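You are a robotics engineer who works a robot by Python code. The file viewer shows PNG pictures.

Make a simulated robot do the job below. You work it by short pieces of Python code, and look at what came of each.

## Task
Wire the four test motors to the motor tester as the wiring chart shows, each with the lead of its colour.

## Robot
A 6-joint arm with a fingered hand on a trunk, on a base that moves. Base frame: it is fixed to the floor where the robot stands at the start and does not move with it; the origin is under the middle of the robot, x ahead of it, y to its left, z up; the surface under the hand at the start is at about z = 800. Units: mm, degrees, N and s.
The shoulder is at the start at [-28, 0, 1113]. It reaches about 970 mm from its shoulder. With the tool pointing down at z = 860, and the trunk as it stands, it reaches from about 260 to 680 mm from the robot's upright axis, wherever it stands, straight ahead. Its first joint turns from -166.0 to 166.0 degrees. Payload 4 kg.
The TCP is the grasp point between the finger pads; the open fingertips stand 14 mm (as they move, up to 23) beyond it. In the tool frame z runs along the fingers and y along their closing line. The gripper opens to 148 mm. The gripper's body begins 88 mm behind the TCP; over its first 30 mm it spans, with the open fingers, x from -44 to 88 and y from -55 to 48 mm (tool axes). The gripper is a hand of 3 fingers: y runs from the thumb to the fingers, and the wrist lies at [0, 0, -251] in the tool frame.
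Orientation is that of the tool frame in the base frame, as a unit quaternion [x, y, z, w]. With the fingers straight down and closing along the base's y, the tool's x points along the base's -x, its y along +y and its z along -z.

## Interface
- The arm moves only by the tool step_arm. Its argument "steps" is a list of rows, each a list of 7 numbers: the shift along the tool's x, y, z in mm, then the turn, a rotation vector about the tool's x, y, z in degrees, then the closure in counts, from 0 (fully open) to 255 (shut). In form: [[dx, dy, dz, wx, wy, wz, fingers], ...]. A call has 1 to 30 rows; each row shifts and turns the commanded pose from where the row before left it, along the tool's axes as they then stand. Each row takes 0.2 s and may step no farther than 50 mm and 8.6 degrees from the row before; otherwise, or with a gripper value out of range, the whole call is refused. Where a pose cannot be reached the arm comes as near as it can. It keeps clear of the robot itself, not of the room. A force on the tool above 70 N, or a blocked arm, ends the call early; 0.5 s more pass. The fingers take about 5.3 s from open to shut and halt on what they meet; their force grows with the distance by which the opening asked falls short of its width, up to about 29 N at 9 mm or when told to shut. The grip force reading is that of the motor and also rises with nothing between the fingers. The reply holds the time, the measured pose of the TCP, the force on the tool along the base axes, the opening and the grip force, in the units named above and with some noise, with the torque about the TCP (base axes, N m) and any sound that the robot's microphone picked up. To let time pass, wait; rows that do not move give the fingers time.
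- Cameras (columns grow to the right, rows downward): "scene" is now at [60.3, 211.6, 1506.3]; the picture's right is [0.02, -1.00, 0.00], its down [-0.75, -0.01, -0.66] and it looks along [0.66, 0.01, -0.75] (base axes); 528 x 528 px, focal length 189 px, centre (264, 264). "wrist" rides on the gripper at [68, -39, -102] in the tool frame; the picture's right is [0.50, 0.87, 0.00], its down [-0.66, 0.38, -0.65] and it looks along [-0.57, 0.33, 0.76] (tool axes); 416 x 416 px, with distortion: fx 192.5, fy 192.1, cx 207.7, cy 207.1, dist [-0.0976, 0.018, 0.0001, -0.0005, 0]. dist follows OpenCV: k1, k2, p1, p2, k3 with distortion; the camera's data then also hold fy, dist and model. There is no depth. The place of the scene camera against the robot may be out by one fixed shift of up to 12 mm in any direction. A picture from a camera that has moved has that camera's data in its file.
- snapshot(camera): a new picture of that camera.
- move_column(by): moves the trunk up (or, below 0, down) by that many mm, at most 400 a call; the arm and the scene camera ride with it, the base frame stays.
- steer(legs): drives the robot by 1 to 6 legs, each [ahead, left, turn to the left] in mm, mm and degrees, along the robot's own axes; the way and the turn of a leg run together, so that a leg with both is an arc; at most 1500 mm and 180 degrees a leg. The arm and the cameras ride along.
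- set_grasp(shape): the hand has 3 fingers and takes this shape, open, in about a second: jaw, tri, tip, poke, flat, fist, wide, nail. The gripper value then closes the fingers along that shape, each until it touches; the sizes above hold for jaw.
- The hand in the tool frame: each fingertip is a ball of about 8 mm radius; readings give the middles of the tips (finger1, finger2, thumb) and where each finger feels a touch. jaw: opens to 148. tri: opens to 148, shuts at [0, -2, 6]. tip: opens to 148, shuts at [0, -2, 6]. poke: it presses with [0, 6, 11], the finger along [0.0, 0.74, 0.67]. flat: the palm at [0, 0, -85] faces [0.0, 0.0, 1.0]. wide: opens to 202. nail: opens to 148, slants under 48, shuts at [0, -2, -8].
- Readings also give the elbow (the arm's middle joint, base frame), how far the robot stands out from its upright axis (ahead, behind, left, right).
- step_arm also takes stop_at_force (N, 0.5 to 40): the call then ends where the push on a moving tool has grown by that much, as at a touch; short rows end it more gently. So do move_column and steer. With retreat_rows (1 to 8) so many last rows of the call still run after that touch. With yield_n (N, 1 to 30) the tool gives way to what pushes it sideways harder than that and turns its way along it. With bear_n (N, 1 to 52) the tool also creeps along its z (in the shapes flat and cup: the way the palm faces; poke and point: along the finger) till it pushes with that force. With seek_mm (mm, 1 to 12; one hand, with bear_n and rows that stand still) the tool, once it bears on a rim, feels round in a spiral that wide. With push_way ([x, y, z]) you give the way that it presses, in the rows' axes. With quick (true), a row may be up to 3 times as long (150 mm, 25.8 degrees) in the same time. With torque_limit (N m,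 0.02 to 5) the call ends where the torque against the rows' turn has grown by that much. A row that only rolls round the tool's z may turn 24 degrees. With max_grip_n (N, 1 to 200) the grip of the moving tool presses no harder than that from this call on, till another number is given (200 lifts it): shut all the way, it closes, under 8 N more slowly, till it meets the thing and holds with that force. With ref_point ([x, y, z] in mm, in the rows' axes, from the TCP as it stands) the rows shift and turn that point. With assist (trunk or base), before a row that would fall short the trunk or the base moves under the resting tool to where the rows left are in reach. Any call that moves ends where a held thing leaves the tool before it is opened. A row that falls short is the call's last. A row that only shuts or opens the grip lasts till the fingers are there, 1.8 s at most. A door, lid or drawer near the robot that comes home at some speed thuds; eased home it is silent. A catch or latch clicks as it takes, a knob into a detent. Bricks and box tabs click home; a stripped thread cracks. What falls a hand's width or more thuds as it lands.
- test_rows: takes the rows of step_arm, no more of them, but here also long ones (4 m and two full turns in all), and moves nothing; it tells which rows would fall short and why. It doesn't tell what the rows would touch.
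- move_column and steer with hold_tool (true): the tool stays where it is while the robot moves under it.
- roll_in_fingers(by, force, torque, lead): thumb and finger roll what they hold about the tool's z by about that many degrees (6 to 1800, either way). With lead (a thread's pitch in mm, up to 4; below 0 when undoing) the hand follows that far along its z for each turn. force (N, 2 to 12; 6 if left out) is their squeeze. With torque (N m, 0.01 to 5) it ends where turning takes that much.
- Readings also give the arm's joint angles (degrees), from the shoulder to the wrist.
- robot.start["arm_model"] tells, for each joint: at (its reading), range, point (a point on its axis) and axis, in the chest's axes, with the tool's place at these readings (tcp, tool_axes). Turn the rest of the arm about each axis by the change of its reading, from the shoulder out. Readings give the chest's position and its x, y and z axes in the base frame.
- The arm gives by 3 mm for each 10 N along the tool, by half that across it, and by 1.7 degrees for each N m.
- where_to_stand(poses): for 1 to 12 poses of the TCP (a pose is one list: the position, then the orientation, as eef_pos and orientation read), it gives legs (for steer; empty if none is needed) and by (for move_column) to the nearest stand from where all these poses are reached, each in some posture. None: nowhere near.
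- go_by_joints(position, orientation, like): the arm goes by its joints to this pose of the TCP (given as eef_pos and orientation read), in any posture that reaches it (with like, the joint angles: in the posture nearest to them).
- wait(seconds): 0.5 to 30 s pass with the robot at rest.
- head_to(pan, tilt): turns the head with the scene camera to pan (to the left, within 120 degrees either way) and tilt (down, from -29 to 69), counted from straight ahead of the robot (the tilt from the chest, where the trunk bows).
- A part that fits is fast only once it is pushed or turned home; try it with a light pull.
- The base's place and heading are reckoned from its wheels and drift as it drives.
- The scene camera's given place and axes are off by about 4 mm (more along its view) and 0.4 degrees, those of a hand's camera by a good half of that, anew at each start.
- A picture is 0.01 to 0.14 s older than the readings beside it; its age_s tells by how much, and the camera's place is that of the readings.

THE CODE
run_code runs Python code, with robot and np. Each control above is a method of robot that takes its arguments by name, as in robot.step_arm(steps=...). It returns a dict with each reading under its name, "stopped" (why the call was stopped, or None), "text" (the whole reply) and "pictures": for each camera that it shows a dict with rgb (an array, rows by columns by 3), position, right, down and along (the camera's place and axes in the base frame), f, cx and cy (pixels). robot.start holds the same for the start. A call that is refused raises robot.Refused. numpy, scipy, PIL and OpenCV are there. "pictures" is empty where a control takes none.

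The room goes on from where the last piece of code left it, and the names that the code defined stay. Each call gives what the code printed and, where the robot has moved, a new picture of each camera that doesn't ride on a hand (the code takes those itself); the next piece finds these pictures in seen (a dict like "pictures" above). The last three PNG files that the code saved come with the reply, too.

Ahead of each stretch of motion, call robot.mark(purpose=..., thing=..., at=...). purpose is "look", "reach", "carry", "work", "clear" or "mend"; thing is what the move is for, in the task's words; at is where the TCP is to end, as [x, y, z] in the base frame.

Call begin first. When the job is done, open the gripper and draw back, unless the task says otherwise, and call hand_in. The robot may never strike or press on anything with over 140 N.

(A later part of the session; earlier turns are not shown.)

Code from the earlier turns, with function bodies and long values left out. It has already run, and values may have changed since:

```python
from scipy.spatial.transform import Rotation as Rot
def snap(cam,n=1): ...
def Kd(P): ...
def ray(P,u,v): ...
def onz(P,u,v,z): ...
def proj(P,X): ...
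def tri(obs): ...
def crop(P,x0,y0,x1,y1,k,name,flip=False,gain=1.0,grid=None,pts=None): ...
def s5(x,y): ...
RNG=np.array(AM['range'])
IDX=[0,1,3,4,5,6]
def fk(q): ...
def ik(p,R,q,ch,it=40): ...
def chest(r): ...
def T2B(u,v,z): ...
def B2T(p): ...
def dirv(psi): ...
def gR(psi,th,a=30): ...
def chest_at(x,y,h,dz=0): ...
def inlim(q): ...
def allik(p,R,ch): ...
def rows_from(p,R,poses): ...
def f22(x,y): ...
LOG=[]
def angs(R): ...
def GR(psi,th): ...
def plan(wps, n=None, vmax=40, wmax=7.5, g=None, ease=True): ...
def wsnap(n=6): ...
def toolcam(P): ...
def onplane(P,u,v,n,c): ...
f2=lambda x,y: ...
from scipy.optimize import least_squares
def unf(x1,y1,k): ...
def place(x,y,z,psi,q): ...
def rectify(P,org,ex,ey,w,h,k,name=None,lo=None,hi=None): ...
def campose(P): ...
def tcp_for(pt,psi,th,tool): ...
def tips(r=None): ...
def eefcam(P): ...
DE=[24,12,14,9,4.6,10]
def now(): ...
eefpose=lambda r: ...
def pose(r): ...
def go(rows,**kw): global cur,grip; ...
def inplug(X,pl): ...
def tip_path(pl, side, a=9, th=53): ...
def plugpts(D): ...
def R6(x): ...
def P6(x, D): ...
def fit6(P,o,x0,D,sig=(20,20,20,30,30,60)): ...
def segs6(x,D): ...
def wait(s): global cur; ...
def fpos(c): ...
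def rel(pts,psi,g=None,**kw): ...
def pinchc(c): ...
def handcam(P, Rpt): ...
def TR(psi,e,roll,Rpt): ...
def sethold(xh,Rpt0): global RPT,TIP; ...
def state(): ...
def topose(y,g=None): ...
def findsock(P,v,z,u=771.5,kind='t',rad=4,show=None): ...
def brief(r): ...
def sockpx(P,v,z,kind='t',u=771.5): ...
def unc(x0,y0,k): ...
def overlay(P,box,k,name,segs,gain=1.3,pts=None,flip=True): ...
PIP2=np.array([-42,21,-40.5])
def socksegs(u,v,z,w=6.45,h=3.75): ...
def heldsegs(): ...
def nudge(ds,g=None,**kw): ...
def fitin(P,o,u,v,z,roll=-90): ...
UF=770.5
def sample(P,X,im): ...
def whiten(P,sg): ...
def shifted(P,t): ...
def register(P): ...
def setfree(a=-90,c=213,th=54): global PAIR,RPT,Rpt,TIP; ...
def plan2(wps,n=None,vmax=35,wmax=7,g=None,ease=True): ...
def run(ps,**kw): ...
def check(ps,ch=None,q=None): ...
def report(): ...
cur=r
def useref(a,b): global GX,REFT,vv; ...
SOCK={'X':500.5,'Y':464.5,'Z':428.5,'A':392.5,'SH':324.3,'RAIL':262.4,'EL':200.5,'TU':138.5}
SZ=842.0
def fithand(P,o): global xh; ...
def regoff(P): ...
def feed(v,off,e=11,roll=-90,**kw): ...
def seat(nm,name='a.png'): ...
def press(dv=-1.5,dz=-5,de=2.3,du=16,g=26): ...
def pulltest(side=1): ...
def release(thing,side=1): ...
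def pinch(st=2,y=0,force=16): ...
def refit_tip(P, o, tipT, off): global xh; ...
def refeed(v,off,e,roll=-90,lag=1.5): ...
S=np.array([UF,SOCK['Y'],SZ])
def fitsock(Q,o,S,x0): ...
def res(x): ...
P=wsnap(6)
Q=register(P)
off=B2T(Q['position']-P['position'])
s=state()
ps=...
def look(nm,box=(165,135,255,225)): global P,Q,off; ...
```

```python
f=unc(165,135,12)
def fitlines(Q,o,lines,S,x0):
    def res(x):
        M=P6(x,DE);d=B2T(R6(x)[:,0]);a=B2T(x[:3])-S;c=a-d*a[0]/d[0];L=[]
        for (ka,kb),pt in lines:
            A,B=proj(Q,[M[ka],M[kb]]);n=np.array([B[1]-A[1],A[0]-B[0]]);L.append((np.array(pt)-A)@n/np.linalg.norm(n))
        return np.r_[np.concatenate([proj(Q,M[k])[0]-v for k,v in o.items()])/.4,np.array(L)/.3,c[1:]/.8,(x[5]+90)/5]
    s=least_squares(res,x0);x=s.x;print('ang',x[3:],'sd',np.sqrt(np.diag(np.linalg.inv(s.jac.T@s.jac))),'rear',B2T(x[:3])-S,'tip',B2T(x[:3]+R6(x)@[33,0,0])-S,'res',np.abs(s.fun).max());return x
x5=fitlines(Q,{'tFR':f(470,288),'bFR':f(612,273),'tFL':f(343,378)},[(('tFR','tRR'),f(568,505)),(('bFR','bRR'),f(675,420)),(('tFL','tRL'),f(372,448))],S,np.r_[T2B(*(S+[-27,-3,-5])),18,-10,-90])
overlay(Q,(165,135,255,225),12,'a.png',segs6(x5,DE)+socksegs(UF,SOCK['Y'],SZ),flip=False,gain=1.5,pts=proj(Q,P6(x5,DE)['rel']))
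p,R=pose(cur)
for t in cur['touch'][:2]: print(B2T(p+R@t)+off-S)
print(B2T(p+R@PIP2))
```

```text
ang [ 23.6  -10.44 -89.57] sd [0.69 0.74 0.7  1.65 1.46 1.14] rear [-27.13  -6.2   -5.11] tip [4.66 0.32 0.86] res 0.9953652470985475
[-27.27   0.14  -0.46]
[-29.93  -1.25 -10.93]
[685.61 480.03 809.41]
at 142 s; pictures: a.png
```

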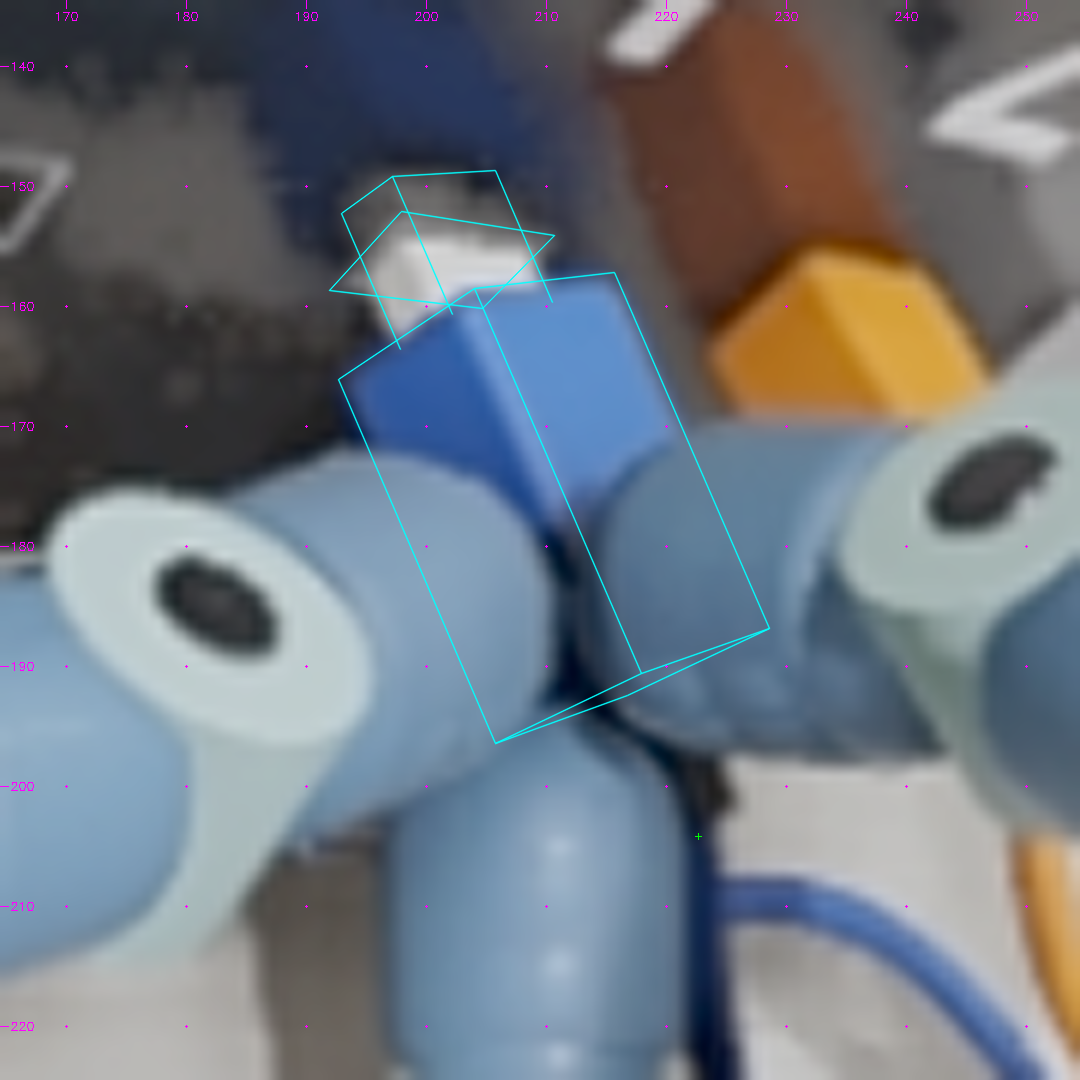

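```python
for i,r in enumerate(LOG):
    if r['time_s']<80: continue
    p,R=pose(r);F=B2T(r.get('mean force') or r['force'])
    if B2T(p)[0]<715: continue
    nm='A' if B2T(p)[1]<415 else 'Z' if B2T(p)[1]<448 else 'Y'
    S_=np.array([UF,SOCK[nm],SZ])
    print(i,r['time_s'],nm,'ang',Rot.from_matrix(R@gR(0,54,-90).T).as_euler('ZYX',degrees=True).round(),'F',F.round(),'gf',r['finger_force'],'gap',r['finger_gap'],r['fingertips'],[(B2T(p+R@t)-S_).round().tolist() for t in r['fingertips']],'SNAP' if 'snap' in r['text'] else '')
print(cur['text'])
```

```text
39 89.2 Z ang [ 13.   9. -88.] F [ 1. -0. -1.] gf 16.5 gap 15.2 [[11.1, 2.1, 3.4], [-11.9, 3.3, 3.3], [0.3, -7.0, 1.5]] [[-31.0, 8.0, 19.0], [-36.0, 7.0, -4.0], [-29.0, 16.0, 8.0]] 
40 90.9 Z ang [ 15.  10. -87.] F [-5. -1. -1.] gf 15.6 gap 15.0 [[11.1, 2.1, 3.4], [-12.2, 4.2, 2.8], [0.2, -5.5, 1.1]] [[-19.0, 6.0, 16.0], [-25.0, 6.0, -7.0], [-19.0, 14.0, 5.0]] 
41 92.7 Z ang [ 15.  12. -87.] F [-19.   4.   1.] gf 25.4 gap 16.5 [[11.5, 0.4, 3.3], [-11.5, 3.5, 2.3], [-0.1, -1.9, -1.6]] [[-8.0, 9.0, 12.0], [-15.0, 8.0, -10.0], [-13.0, 14.0, 2.0]] 
42 93.8 Z ang [ 15.  12. -87.] F [-27.   0.   3.] gf 28.7 gap 15.8 [[9.3, 2.8, 3.5], [-11.7, 4.2, 3.0], [-0.2, 0.4, -1.5]] [[-8.0, 8.0, 12.0], [-14.0, 8.0, -8.0], [-13.0, 14.0, 4.0]] 
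43 94.7 Z ang [ 15.  12. -87.] F [-2.  2.  3.] gf 28.8 gap 15.6 [[10.7, 1.0, 3.3], [-11.2, 3.1, 2.3], [-0.3, -2.2, -2.2]] [[-9.0, 9.0, 12.0], [-16.0, 8.0, -9.0], [-14.0, 15.0, 2.0]] 
44 95.6 Z ang [ 15.  12. -87.] F [-2.  2.  1.] gf 0.1 gap 21.1 [[13.2, 2.0, 3.2], [-15.0, 3.9, 2.9], [-0.3, -5.4, -0.8]] [[-10.0, 6.0, 14.0], [-17.0, 6.0, -13.0], [-12.0, 15.0, 1.0]] 
45 96.7 Z ang [ 15.  12. -87.] F [-0. -0.  1.] gf 0.1 gap 21.5 [[15.1, 2.9, 2.7], [-12.9, 3.5, 2.9], [-0.3, -5.4, -0.8]] [[-22.0, 5.0, 14.0], [-28.0, 6.0, -13.0], [-24.0, 15.0, -0.0]] 
46 97.6 Z ang [ 15.  12. -87.] F [ 1.  1. -0.] gf 0.0 gap 21.0 [[14.2, 3.2, 2.3], [-13.7, 4.0, 3.4], [-0.3, -5.4, -0.8]] [[-23.0, 6.0, 15.0], [-29.0, 6.0, -12.0], [-24.0, 15.0, 1.0]] 
47 98.9 Z ang [ 15.  12. -87.] F [-0. -0.  0.] gf 25.9 gap 14.8 [[11.0, 3.1, 4.5], [-11.0, 2.4, 4.5], [-0.9, -6.6, 1.3]] [[-23.0, 3.0, 11.0], [-27.0, 5.0, -10.0], [-23.0, 14.0, -0.0]] 
48 100.4 Z ang [ 15.  12. -87.] F [-17.   1.   2.] gf 25.8 gap 15.1 [[10.3, 2.0, 3.9], [-11.0, 2.4, 4.5], [0.5, -2.9, -1.5]] [[-17.0, 6.0, 13.0], [-21.0, 7.0, -8.0], [-21.0, 14.0, 4.0]] 
49 101.3 Z ang [ 15.  12. -87.] F [-19.   3.   4.] gf 29.0 gap 15.2 [[9.9, 3.1, 3.8], [-10.7, 2.2, 3.4], [-0.3, -1.7, -2.5]] [[-14.0, 5.0, 12.0], [-19.0, 7.0, -8.0], [-19.0, 13.0, 3.0]] SNAP
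50 102.5 Z ang [ 15.  12. -87.] F [3. 0. 2.] gf 29.3 gap 14.1 [[10.7, 0.9, 4.0], [-11.4, 1.3, 3.6], [-0.3, -3.4, -0.8]] [[-16.0, 6.0, 12.0], [-21.0, 7.0, -9.0], [-20.0, 13.0, 2.0]] 
51 104.2 Z ang [ 15.  12. -87.] F [0. 0. 0.] gf 0.1 gap 21.8 [[16.1, 7.2, 5.5], [-15.9, 6.3, 4.6], [0.0, -12.3, 1.5]] [[-17.0, 0.0, 18.0], [-24.0, 3.0, -14.0], [-13.0, 19.0, 1.0]] 
52 105.5 Y ang [ 15.  18. -86.] F [ 0. -0. -0.] gf 0.0 gap 25.2 [[17.2, 10.7, 5.7], [-16.5, 9.7, 5.8], [0.1, -20.1, 6.0]] [[-42.0, -6.0, 45.0], [-52.0, -3.0, 13.0], [-31.0, 21.0, 24.0]] 
58 124.0 Y ang [ 17.  11. -88.] F [-0.  0.  1.] gf 17.9 gap 2.9 [[11.3, 5.1, 5.9], [-11.2, 4.8, 6.4], [0.0, -4.4, 4.2]] [[-33.0, 5.0, 18.0], [-37.0, 5.0, -5.0], [-32.0, 14.0, 6.0]] 
59 126.0 Y ang [ 17.  10. -88.] F [-3. -0. -1.] gf 17.7 gap 2.9 [[11.3, 5.1, 5.9], [-11.2, 4.8, 6.4], [-0.5, -3.4, 4.9]] [[-24.0, 6.0, 16.0], [-28.0, 7.0, -7.0], [-23.0, 14.0, 4.0]] 
60 127.7 Y ang [ 18.  11. -88.] F [-5.  0.  1.] gf 18.0 gap 2.8 [[11.3, 5.1, 5.9], [-11.2, 4.8, 6.4], [-0.5, -3.4, 4.9]] [[-23.0, 3.0, 15.0], [-26.0, 4.0, -8.0], [-21.0, 12.0, 3.0]] 
61 129.6 Y ang [ 18.  14. -87.] F [-18.   8.   3.] gf 4.7 gap 2.6 [[9.6, 5.3, 4.3], [-8.6, -6.3, 3.2], [0.2, 5.1, -1.0]] [[-9.0, 7.0, 10.0], [-9.0, 18.0, -8.0], [-16.0, 10.0, 2.0]] 
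62 131.0 Y ang [ 18.  14. -87.] F [ 0. -1. -1.] gf 0.0 gap 23.4 [[16.8, 10.3, 6.5], [-16.9, 10.4, 6.3], [0.2, -20.2, 5.9]] [[-21.0, 5.0, 17.0], [-30.0, 6.0, -16.0], [-11.0, 33.0, -2.0]] 
63 132.7 Y ang [ 25.  16. -89.] F [ 1. -0.  1.] gf 0.1 gap 26.1 [[18.8, 11.2, 6.0], [-18.5, 11.2, 5.6], [-0.2, -22.4, 6.0]] [[-22.0, -14.0, 16.0], [-32.0, -16.0, -19.0], [-14.0, 15.0, -7.0]] 
64 134.2 Y ang [ 25.  16. -89.] F [-1.  0. -0.] gf 10.0 gap 19.2 [[12.0, 6.2, 3.1], [-12.2, 7.0, 3.7], [-0.5, -13.6, 4.3]] [[-22.0, -9.0, 9.0], [-28.0, -11.0, -14.0], [-17.0, 8.0, -6.0]] 
65 135.7 Y ang [  9.  18. -90.] F [-1. -1. -0.] gf 11.7 gap 18.5 [[11.7, 6.2, 4.0], [-12.2, 7.0, 3.7], [0.3, -12.2, 3.0]] [[-23.0, 2.0, 11.0], [-31.0, 2.0, -12.0], [-16.0, 17.0, -3.0]] 
66 137.4 Y ang [  9.  18. -90.] F [-16.   2.   1.] gf 23.8 gap 18.6 [[9.1, 9.2, 3.6], [-12.2, 3.5, 2.3], [-0.3, -4.2, -0.8]] [[-19.0, 1.0, 11.0], [-23.0, 7.0, -10.0], [-17.0, 15.0, 1.0]] 
67 140.1 Y ang [ 12.  14. -90.] F [-1. -1.  1.] gf 4.5 gap 12.4 [[10.2, 4.6, 3.7], [-8.7, 3.6, 3.7], [0.3, -8.7, 3.3]] [[-33.0, 5.0, 11.0], [-37.0, 5.0, -8.0], [-28.0, 16.0, -1.0]] 
68 141.9 Y ang [ 11.  14. -90.] F [-5. -1.  0.] gf 5.0 gap 12.3 [[10.1, 5.6, 4.1], [-9.7, 5.0, 3.6], [0.0, -7.5, 2.8]] [[-29.0, 1.0, 7.0], [-33.0, 2.0, -12.0], [-25.0, 13.0, -4.0]] 
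time_s: 141.9
eef_pos: [623.8, 617.1, 841.2]
orientation: [0.765, -0.115, 0.607, 0.183]
force: [-4.8, -2.1, 0.1]
moment: [0.03, 0.03, -0.05]
finger_gap: 12.3
finger_force: 5.0
shape: jaw
fingertips: [[10.1, 5.6, 4.1], [-9.7, 5.0, 3.6], [0.0, -7.5, 2.8]]
touch: [[3.9, 4.0, 6.6], [-6.9, 5.2, 7.4], -]
joint angles: [-43.7, 73.5, 0.0, 64.1, -84.1, 87.3, -134.4]
elbow: [333.0, 494.5, 1138.8]
joints allow a turn about the tool's z of: [300.0, -30.0]
trunk travel left (down, up): [-264.0, 53.0]
robot x, y, heading: [218.2, 156.3, 24.7]
stands out: [583.0, 286.0, 502.0, 260.0]
chest position: [165.5, 134.5, 1116.0]
chest axes: [[0.9017, 0.4081, -0.1429], [-0.4124, 0.911, -0.0001], [0.1301, 0.059, 0.9897]]
head pan, tilt: [1.1, 48.3]
stopped in row 5: the held thing left the tool; the commanded pose is now the measured one
at 142 s; pictures: none, as the robot has not moved
```

```python
robot.mark(purpose='mend',thing='blue lead plug at tester socket Y',at=(pose(cur)[0]+T2B(4,-8,1)).tolist())
s=state()
ps=[topose(s+np.r_[d,0],g) for d,g in[((0,0,0,0,0),224),((-.5,0,.8,.5,.8),210),((0,-1.5,1.3,1.5,1.3),210),((1.5,-4.5,1.3,2.5,1.3),210),((3.2,-7,1.3,3.5,1.3),210),((3.7,-7.7,1.3,4,1.3),210)]]
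run(ps)
look('Y')
```

```text
t 144.7 state [741.88 457.04 841.05  15.33  15.36 -90.03] F [ 0.04 -0.31  0.  ] M [0.   0.01 0.05] gap 27.1 0.0 stop None []
reg [ 1.28 -0.77 -0.64] rms 0.025
[[-21.3, -12.6, 16.1], [-33.0, -13.5, -19.5], [-10.4, 13.7, -6.3]] [[18.5, 9.9, 6.9], [-18.9, 11.2, 5.5], [0.2, -21.4, 6.3]] None
at 145 s; pictures: scene, a.png
```

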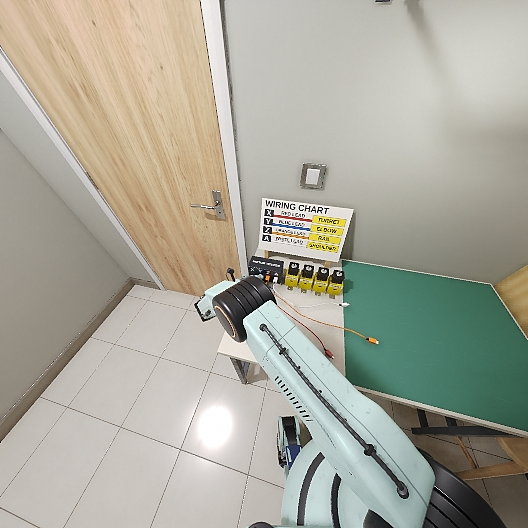

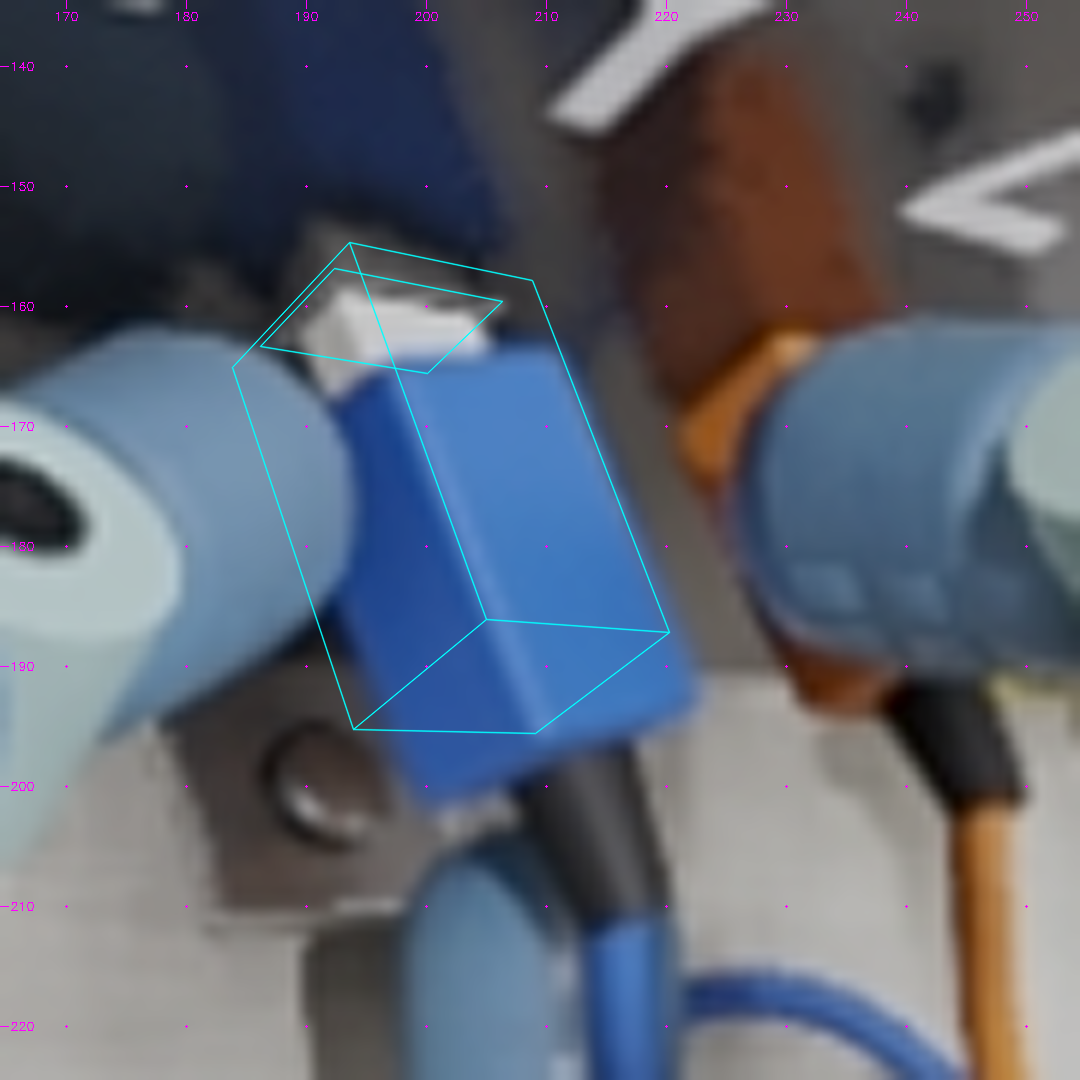

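```python
f=unc(165,135,12)
x6=fitsock(Q,{'tRR':f(548,742),'bRR':f(706,708),'tRL':f(425,815),'rel':f(626,925),'bFR':f(560,340),'tFR':f(390,362)},S,x5)
s=state();rear=B2T(x6[:3])-S;print(s[:3]+off-S)
d=rear+[-.7,-1.5,0]-(s[:3]+off-S);d[2]=0;print(d)
assert np.abs(d).max()<4
ps=[topose(s+np.r_[d*a,0,0,0],g) for a,g in[(.7,216),(1,224),(1,255),(1,255)]]
run(ps,max_grip_n=22)
look('Y')
```

```text
ang [ 23.34  -7.34 -93.15] rear [-26.87  -6.78  -4.48] tip [ 5.23 -0.35 -0.27] res 2.2642557775132133
[-27.34  -8.23  -1.59]
[-0.22 -0.06  0.  ]
t 145.8 state [741.64 457.66 841.12  15.35  15.34 -90.01] F [-0.55  0.4  -0.31] M [ 0.04  0.   -0.01] gap 21.7 5.0 stop None []
reg [ 1.12 -0.9  -0.94] rms 0.024
[[-23.3, -7.3, 9.2], [-30.7, -9.0, -14.0], [-15.5, 9.9, -5.1]] [[11.7, 5.6, 4.4], [-12.7, 7.3, 4.3], [0.2, -15.1, 4.5]] [[5.2, 4.9, 4.9], [-7.6, 5.3, 5.9], [0.4, -10.1, 8.4]]
at 146 s; pictures: scene, a.png
```

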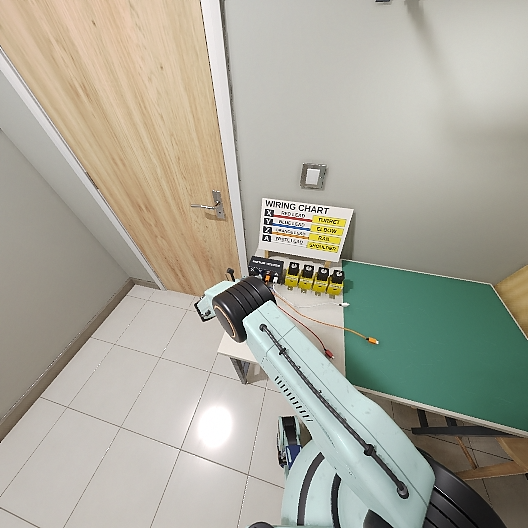

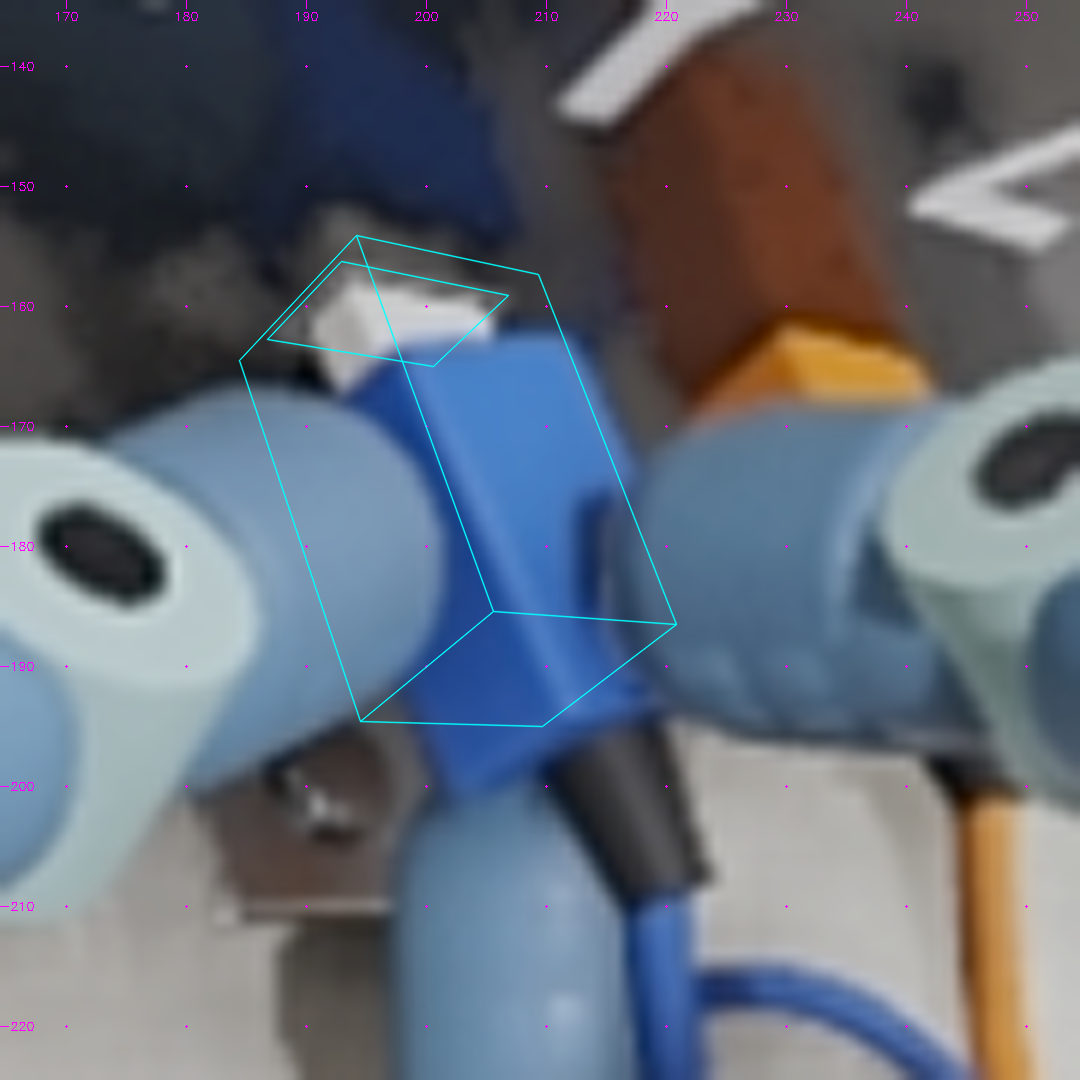

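```python
s=state()
tg=np.r_[S-off+[-27,0.8,0.8],10,13,-90];d=tg-s
robot.mark(purpose='work',thing='blue lead plug into tester socket Y',at=(topose(tg)[0]+T2B(5,0,0)).tolist())
ps=[topose(s+d*a) for a in(.2,.5,.8,1)]
check(ps);run(ps);look('Y');print(B2T(pose(cur)[0]+pose(cur)[1]@PIP2))
```

```text
n 4 qmin [ -44.   71.   61.  -87.   85. -136.] qmax [ -43.   75.   69.  -84.   89. -133.] dq 3.0 step 2.7 1.75
t 147.1 state [740.49 465.5  844.52  10.07  12.79 -89.96] F [-3.88 -1.42 -0.9 ] M [ 0.    0.01 -0.02] gap 17.8 13.2 stop None []
reg [ 1.66 -0.4  -1.96] rms 0.031
[[-24.8, 1.0, 11.0], [-31.4, 0.1, -12.0], [-18.1, 15.2, -1.9]] [[10.9, 5.5, 4.0], [-13.0, 7.2, 3.6], [-0.3, -11.4, 2.8]] [[5.5, 4.9, 3.5], [-6.5, 6.1, 6.0], [-0.1, -6.7, 6.2]]
[688.84 481.44 813.4 ]
at 147 s; pictures: scene, a.png
```

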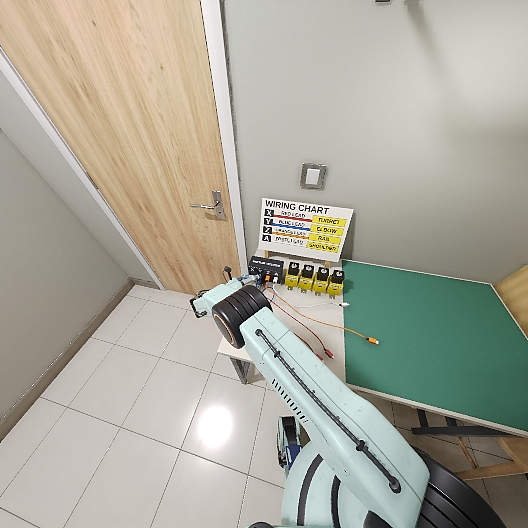

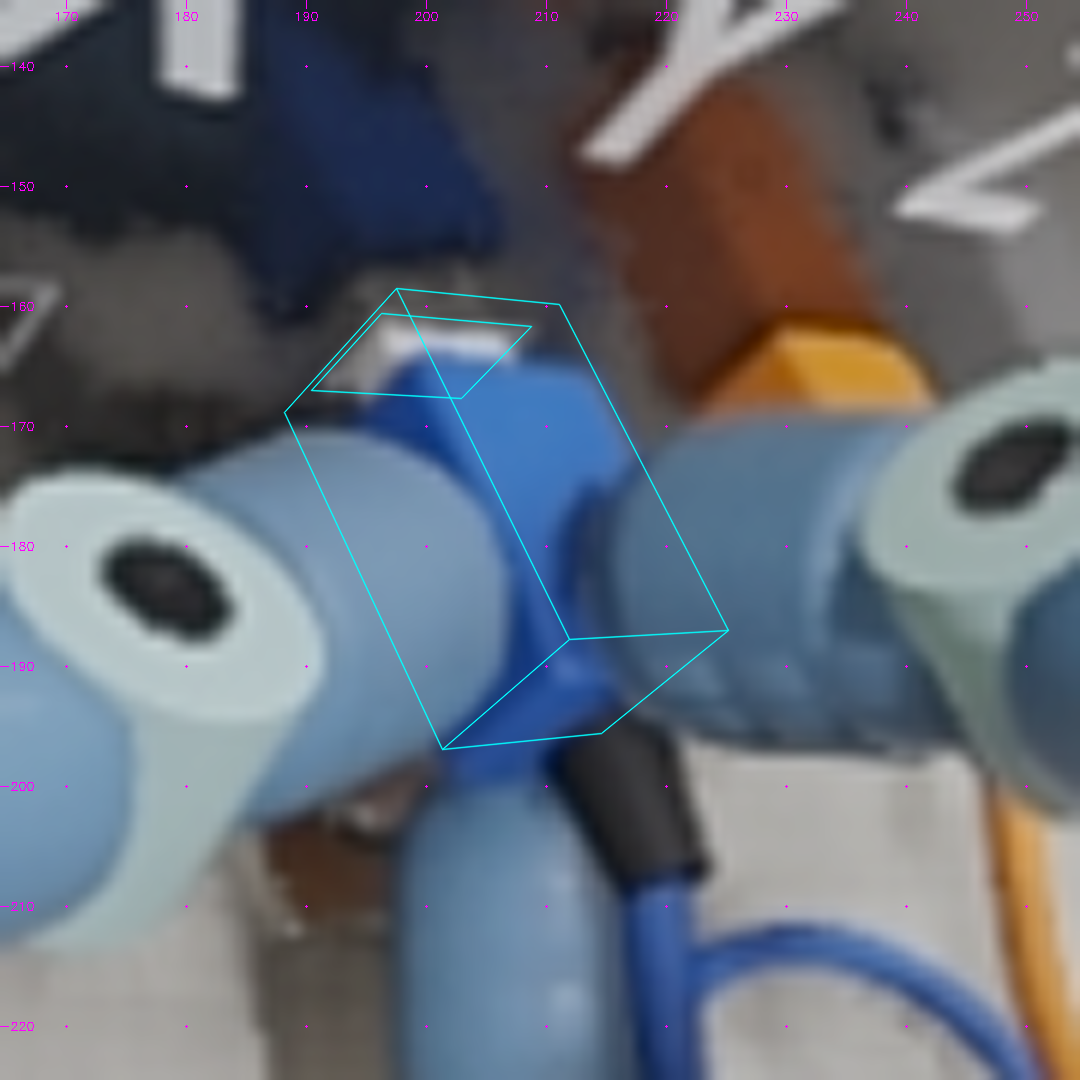

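```python
r=nudge([(1,-.2,0),(3,-.7,-.2),(6,-1.4,-.5),(9.5,-2.1,-.8),(13,-2.8,-1.1),(16,-3.4,-1.4),(16,-3.4,-1.4),(16,-3.4,-1.4)],max_grip_n=29)
look('Y')
```

```text
t 149.2 state [752.57 466.39 843.44  10.33  12.84 -90.11] F [-16.67   4.96   0.88] M [-0.1  -0.03  0.02] gap 18.1 29.3 stop None ['heard: snap']
reg [ 0.19 -0.83 -1.37] rms 0.035
[[-17.8, -1.2, 9.9], [-18.7, 4.3, -12.1], [-13.2, 12.7, -0.5]] [[9.5, 9.7, 3.0], [-12.2, 3.0, 2.8], [0.3, -5.4, -0.1]] [[3.7, 10.9, 6.6], [-8.6, 3.9, 2.7], [-3.7, -4.3, 6.9]]
at 149 s; pictures: scene, a.png
```

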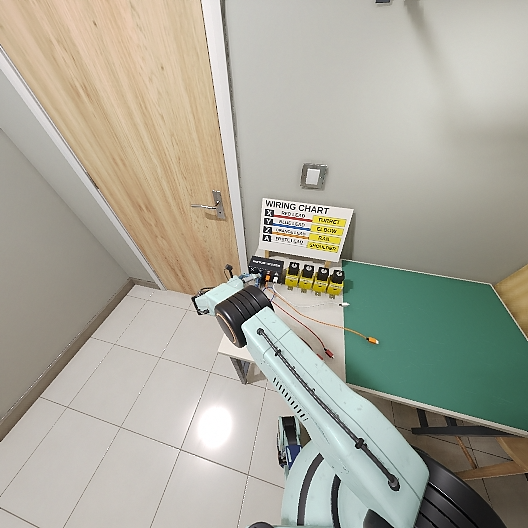

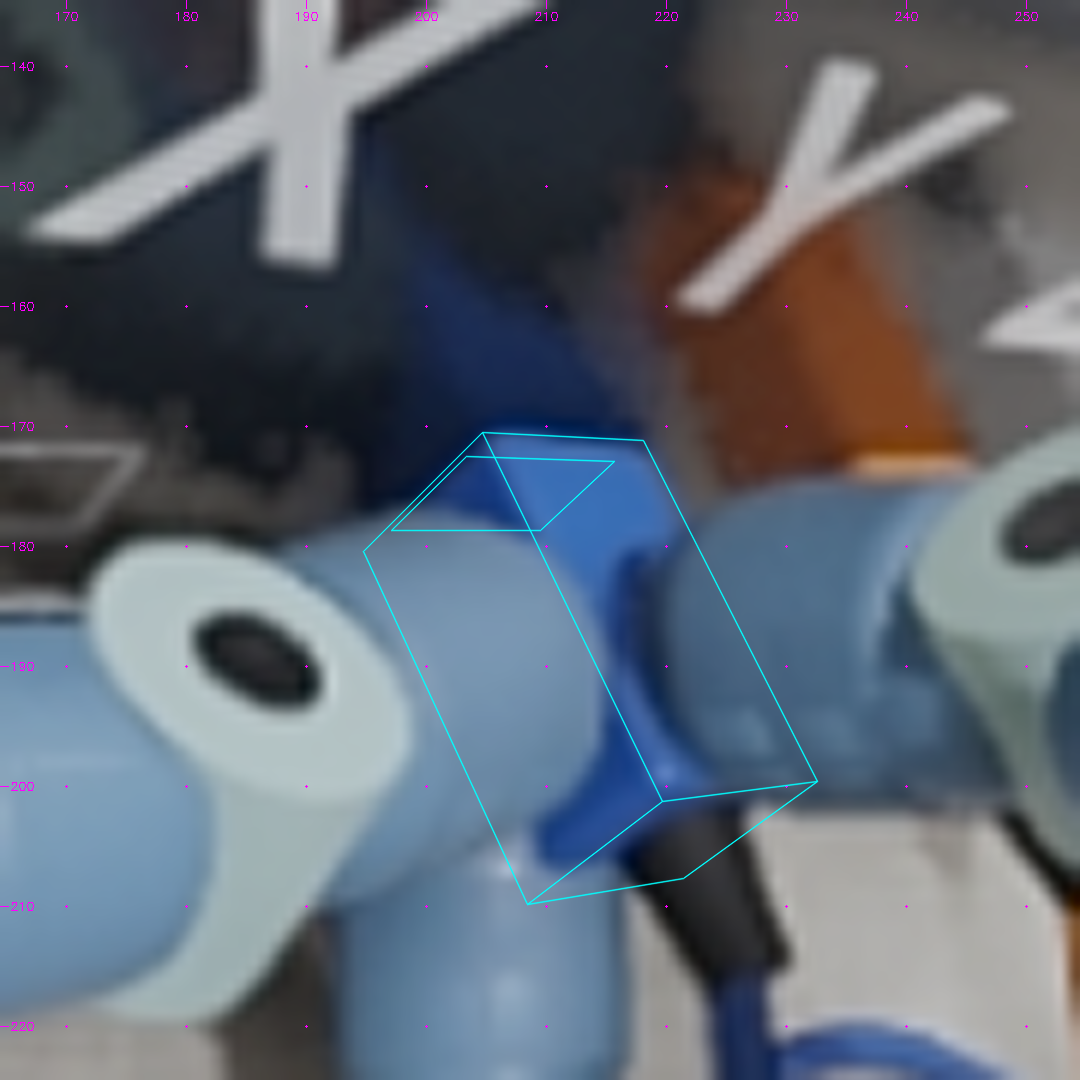

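```python
robot.mark(purpose='work',thing='blue lead plug in tester socket Y (light pull)',at=(pose(cur)[0]+T2B(-4,0,0)).tolist())
r=pulltest(1);look('Y')
```

```text
t 150.5 state [750.21 466.72 843.73  10.57  12.6  -89.82] F [2.2  3.92 1.81] M [-0.03 -0.08  0.08] gap 17.3 29.1 stop None []
reg [ 0.64 -2.02 -1.41] rms 0.036
[[-16.7, 1.6, 10.1], [-19.6, 4.8, -11.3], [-15.1, 11.9, -0.1]] [[10.1, 5.0, 3.1], [-11.5, 1.4, 2.7], [0.4, -5.5, -0.1]] [[6.2, 5.4, 6.6], [-6.6, 3.2, 3.4], [-3.6, -3.8, 6.7]]
at 151 s; pictures: scene, a.png
```

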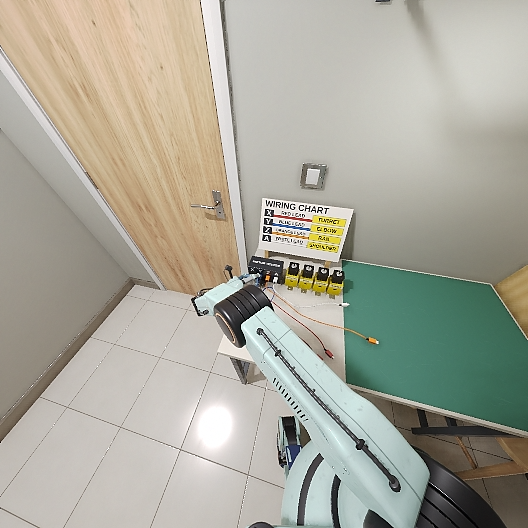

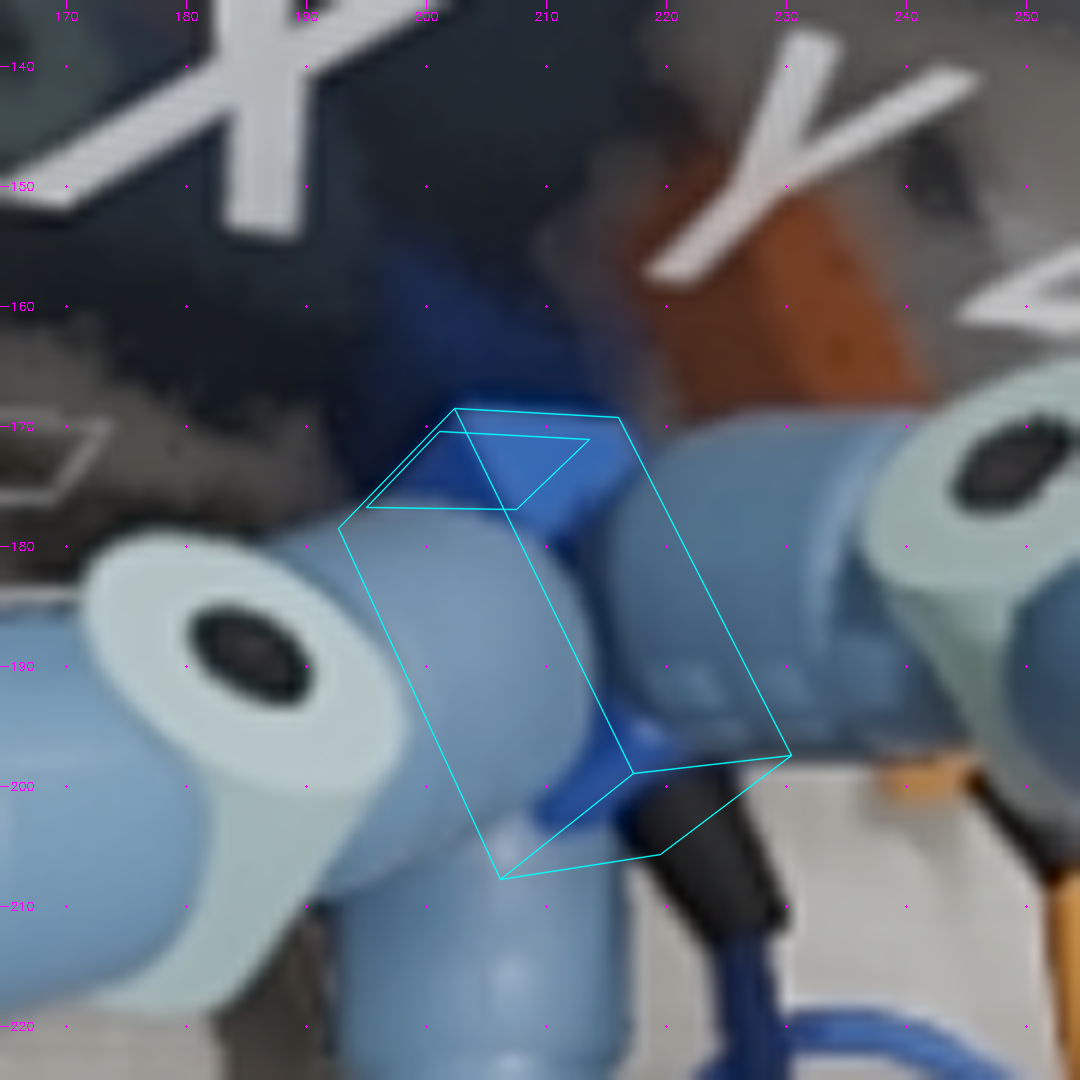

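```python
r=release('blue lead plug',1)
P=wsnap(6);Q=register(P)
sg=[]
for nm in 'YZA': sg+=segs6([*T2B(UF-24,SOCK[nm],SZ),12,0,-90],DE)[:9]
overlay(Q,(150,90,300,240),7,'a.png',sg+socksegs(UF,SOCK['X'],SZ),flip=False,gain=1.3)
overlay(Q,(0,0,416,416),2.5,'b.png',[],flip=False,gain=1.1)
Sc=snap('scene',8);crop(Sc,210,240,400,390,6,'c.png',grid=10)
```

```text
t 152.0 state [750.2  466.71 843.63  10.56  12.61 -89.83] F [ 0.34  0.79 -0.22] M [ 0.02 -0.02  0.04] gap 22.4 0.1 stop None []
t 153.3 state [725.34 498.73 866.3   10.12  18.99 -89.91] F [ 0.25 -0.26  0.  ] M [ 0.02  0.03 -0.02] gap 24.0 0.1 stop None []
reg [ 0.18 -2.43 -1.42] rms 0.036
at 153 s; pictures: scene, a.png, b.png, c.png
```

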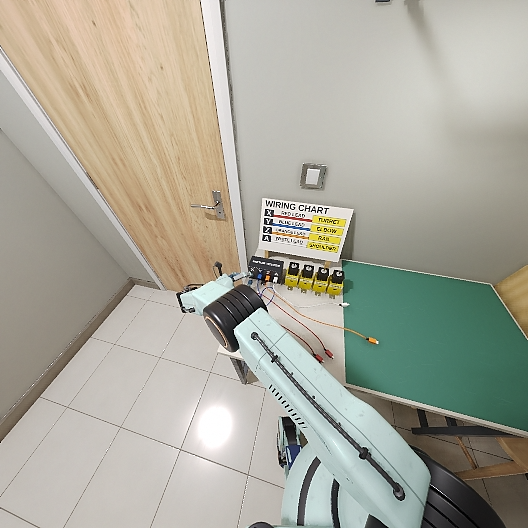

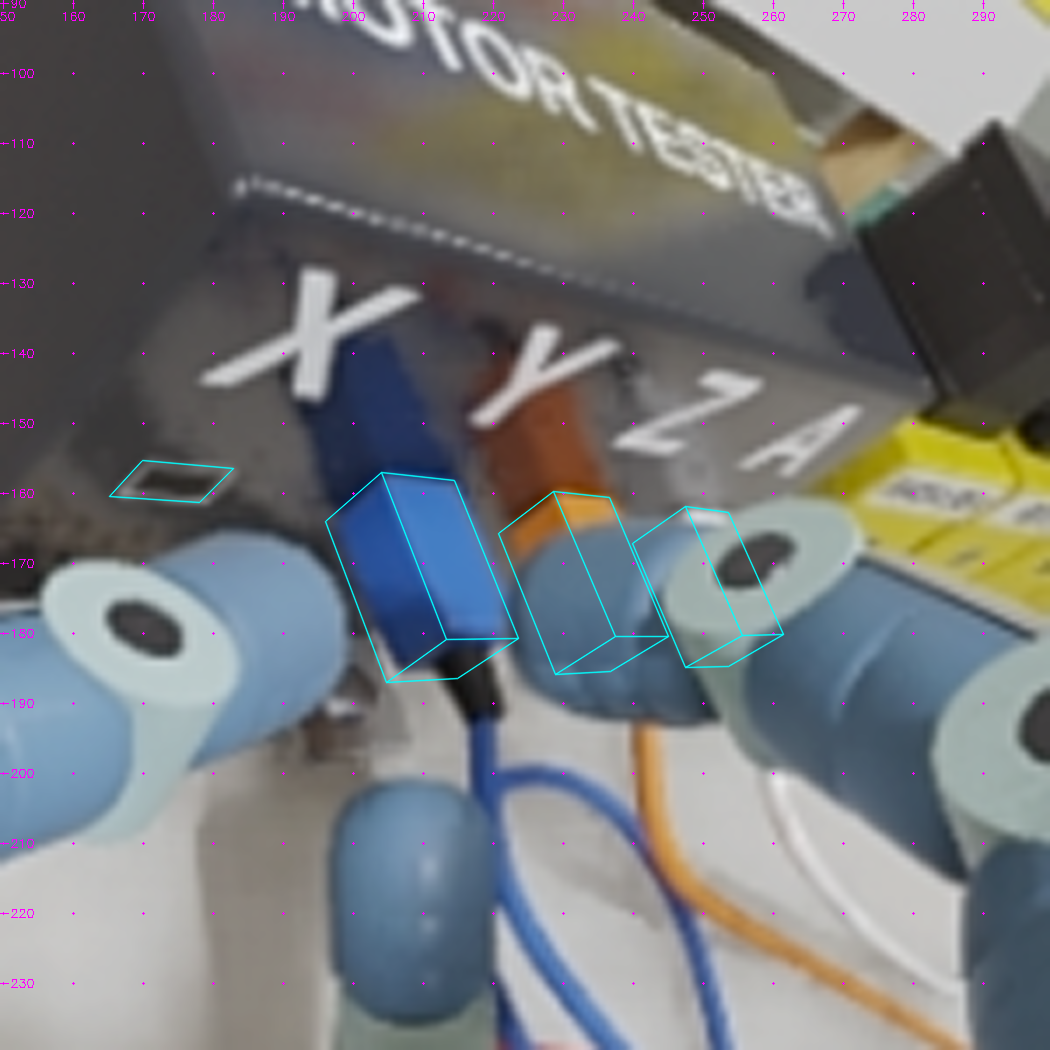

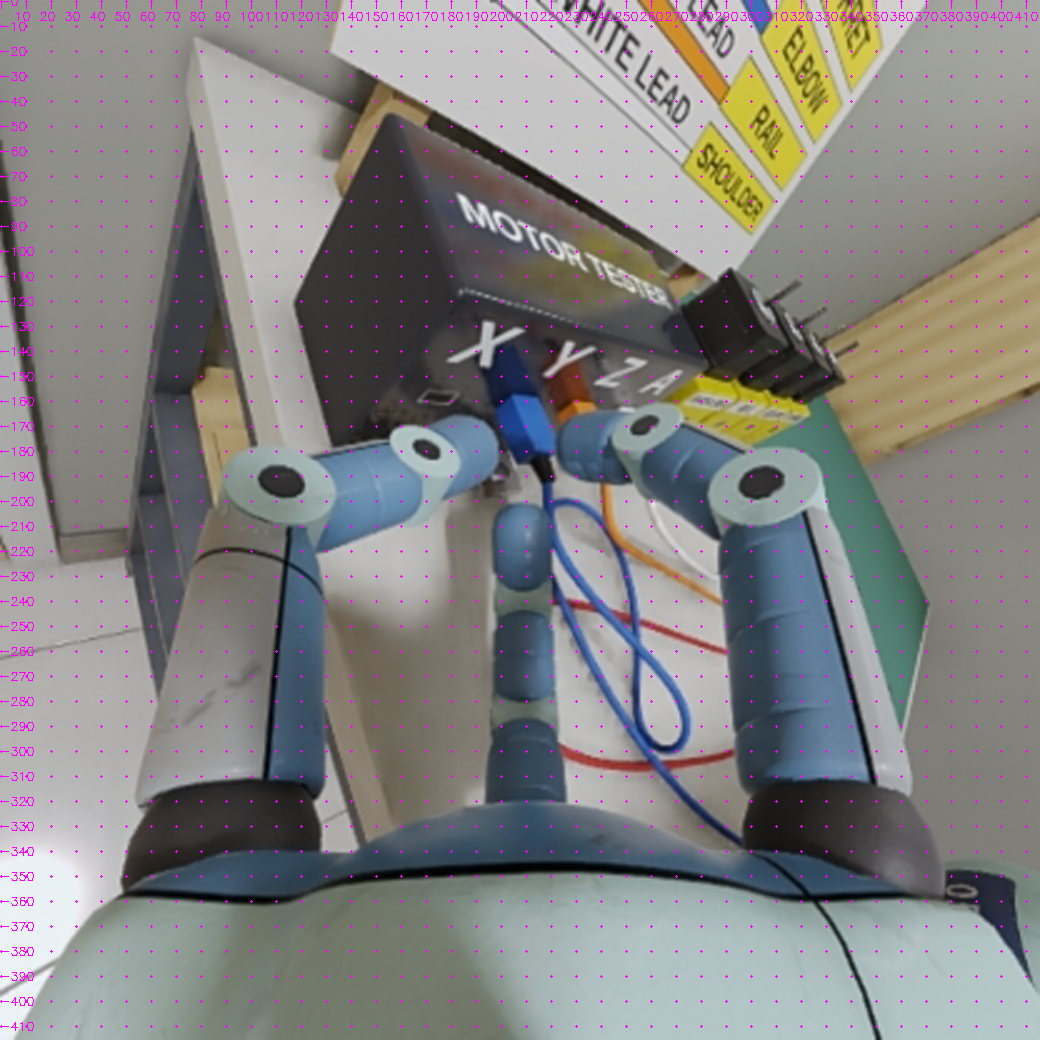

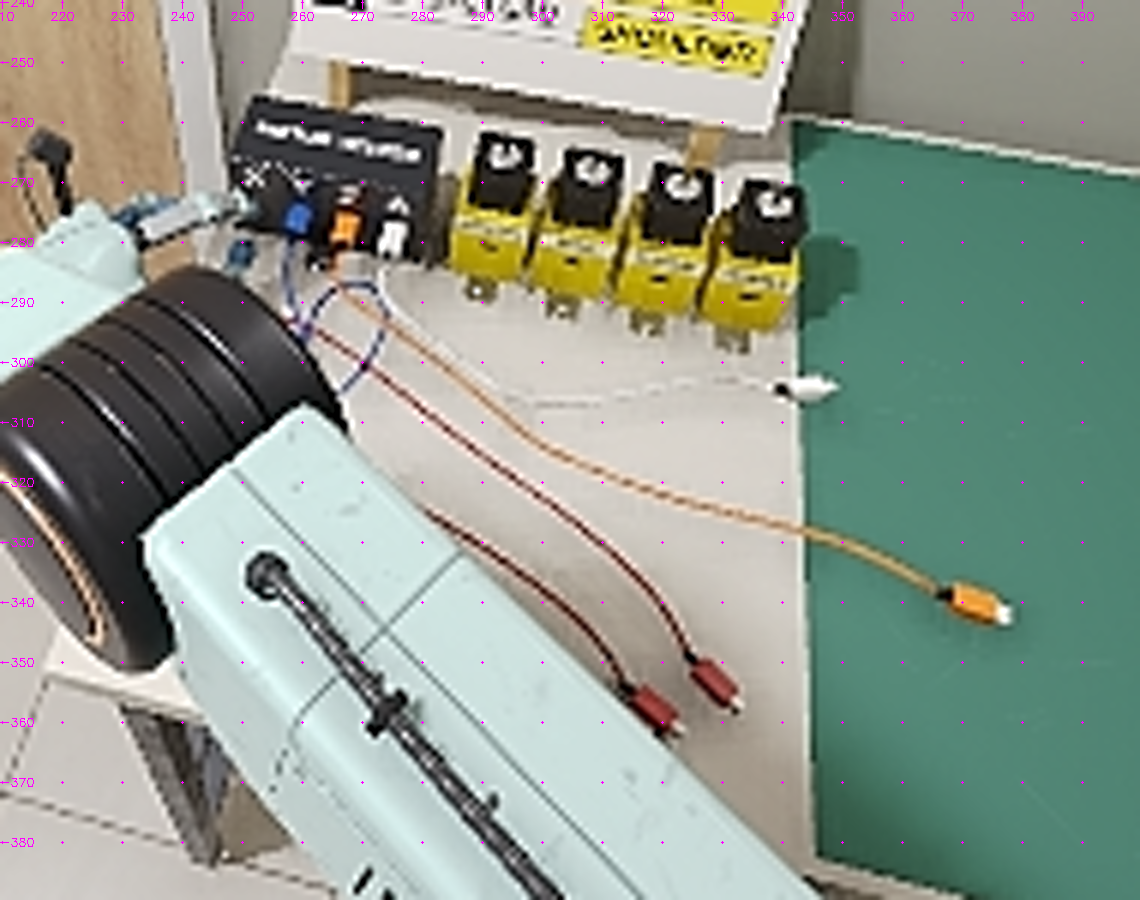

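```python
f=unc(210,240,6)
pls={}
for nm,a,b in[('rF',(698,664),(738,706)),('rN',(635,696),(680,732)),('or',(953,598),(1010,615)),('wh',(792,389),(840,386))]:
    A=onz(Sc,*f(*a),806);B=onz(Sc,*f(*b),806);d=B-A;pls[nm]=(B2T(A),np.degrees(np.arctan2(d[1],d[0])));print(nm,B2T(A),np.linalg.norm(d),pls[nm][1])
for nm,a in[('SH',(490,245)),('RAIL',(572,262)),('EL',(660,279)),('TU',(750,297))]:
    print(nm,B2T(onz(Sc,*f(*a),842)))
pls['bl']=(np.array([492,339,806.]),-130.5)
ch=chest(cur);print(RNG[IDX].T,cur['joint angles'])
for a,roll,items,socks in[(-90,-90,['rF','rN'],['X']),(30,90,['wh','or','bl','rF','rN'],['SH','RAIL','EL','TU'])]:
    setfree(a)
    for nm in items:
        p,R,g=topose([*pls[nm][0],pls[nm][1],0,0]);print(a,nm,[(q[IDX].round().tolist(),inlim(q)) for q in allik(p,R,ch)])
    for nm in socks:
        p,R,g=topose([UF-30,SOCK[nm],SZ+3,12,11,roll]);print(a,nm,[(q[IDX].round().tolist(),inlim(q)) for q in allik(p,R,ch)])
setfree(-90)
```

```text
rF [520.06 168.36 806.  ] 29.158347779613873 -116.50184870466279
rN [493.6  203.38 806.  ] 29.138444237296987 -105.41865177516509
or [595.49  17.79 806.  ] 32.35239084969472 -82.84304478252078
wh [721.25 108.62 806.  ] 34.12171366507857 -60.60742087429273
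SH [768.49 329.95 842.  ]
RAIL [767.09 270.49 842.  ]
EL [766.72 208.33 842.  ]
TU [765.81 146.3  842.  ]
[[-164.  -84.    2. -164. -115. -172.]
 [ 164.  118.  147.  164.  115.  172.]] [-46.3, 72.0, 0.0, 58.4, -78.0, 88.4, -144.0]
-90 rF [([-14.0, 50.0, 104.0, 158.0, -71.0, 174.0], np.False_), ([-14.0, 50.0, 104.0, -22.0, 71.0, -6.0], np.True_)]
-90 rN [([-24.0, 49.0, 109.0, 155.0, -69.0, 176.0], np.False_), ([-24.0, 49.0, 109.0, -25.0, 69.0, -4.0], np.True_)]
-90 X [([-46.0, 79.0, 52.0, 95.0, -91.0, 41.0], np.True_), ([-46.0, 79.0, 52.0, -85.0, 91.0, -139.0], np.True_)]
30 wh [([-11.0, 50.0, 104.0, 108.0, -59.0, 39.0], np.True_), ([-11.0, 50.0, 104.0, -72.0, 59.0, -141.0], np.True_)]
30 or [([-4.0, 46.0, 118.0, 115.0, -57.0, 52.0], np.True_), ([-4.0, 46.0, 118.0, -65.0, 57.0, -128.0], np.True_)]
30 bl [([-26.0, 56.0, 86.0, 179.0, -84.0, 64.0], np.False_), ([-26.0, 56.0, 86.0, -1.0, 84.0, -116.0], np.True_)]
30 rF [([-14.0, 50.0, 104.0, 158.0, -71.0, 54.0], np.True_), ([-14.0, 50.0, 104.0, -22.0, 71.0, -126.0], np.True_)]
30 rN [([-24.0, 49.0, 109.0, 155.0, -69.0, 56.0], np.True_), ([-24.0, 49.0, 109.0, -25.0, 69.0, -124.0], np.True_)]
30 SH [([2.0, 58.0, 125.0, -26.0, -91.0, 152.0], np.True_), ([2.0, 58.0, 125.0, 154.0, 91.0, -28.0], np.True_)]
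30 RAIL [([12.0, 58.0, 126.0, -36.0, -92.0, 151.0], np.True_), ([12.0, 58.0, 126.0, 144.0, 92.0, -29.0], np.True_)]
30 EL [([22.0, 58.0, 125.0, -46.0, -91.0, 151.0], np.True_), ([22.0, 58.0, 125.0, 134.0, 91.0, -29.0], np.True_)]
30 TU [([31.0, 59.0, 122.0, -55.0, -89.0, 152.0], np.True_), ([31.0, 59.0, 122.0, 125.0, 89.0, -28.0], np.True_)]
at 153 s; pictures: none, as the robot has not moved
```

```python
ZW=798.
pl=np.r_[T2B(523,161,0)[:2],ZW,-116.5]
print(state())
hv=[*B2T(place(*pl,(-2,0,26))),pl[3],0,0]
ps=plan2([[680,478,920,3,20,-78],[575,310,935,-62,10,-28],[532,178,868,-111,2,-3],hv],g=213)
check(ps);print([B2T(p-251*R[:,2]).round().tolist() for p,R,g in ps[::3]])
robot.mark(purpose='reach',thing='red lead plug',at=ps[-1][0].tolist())
run(ps)
P=wsnap(6)
x0=np.r_[pl[:2],ZW+7,pl[3],0,0]
overlay(P,(150,140,270,260),9,'a.png',segs6(x0,DE),flip=False)
```

```text
[724.98 494.62 866.48  10.12  18.99 -89.91]
n 28 qmin [ -48.   36.   60.  -76.   73. -142.] qmax [-14.  70. 107. -23.  91.  -7.] dq 6.0 step 30.3 6.79
[[537.0, 660.0, 947.0], [530.0, 658.0, 1029.0], [545.0, 638.0, 1062.0], [564.0, 605.0, 1084.0], [581.0, 563.0, 1098.0], [595.0, 516.0, 1106.0], [607.0, 465.0, 1107.0], [625.0, 409.0, 1089.0], [643.0, 350.0, 1047.0], [650.0, 320.0, 983.0]]
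t 159.3 state [ 525.2   160.87  824.21 -116.53   -0.34    0.14] F [0.08 0.39 0.4 ] M [-0.   -0.01  0.  ] gap 25.5 0.1 stop None []
at 159 s; pictures: scene, a.png
```

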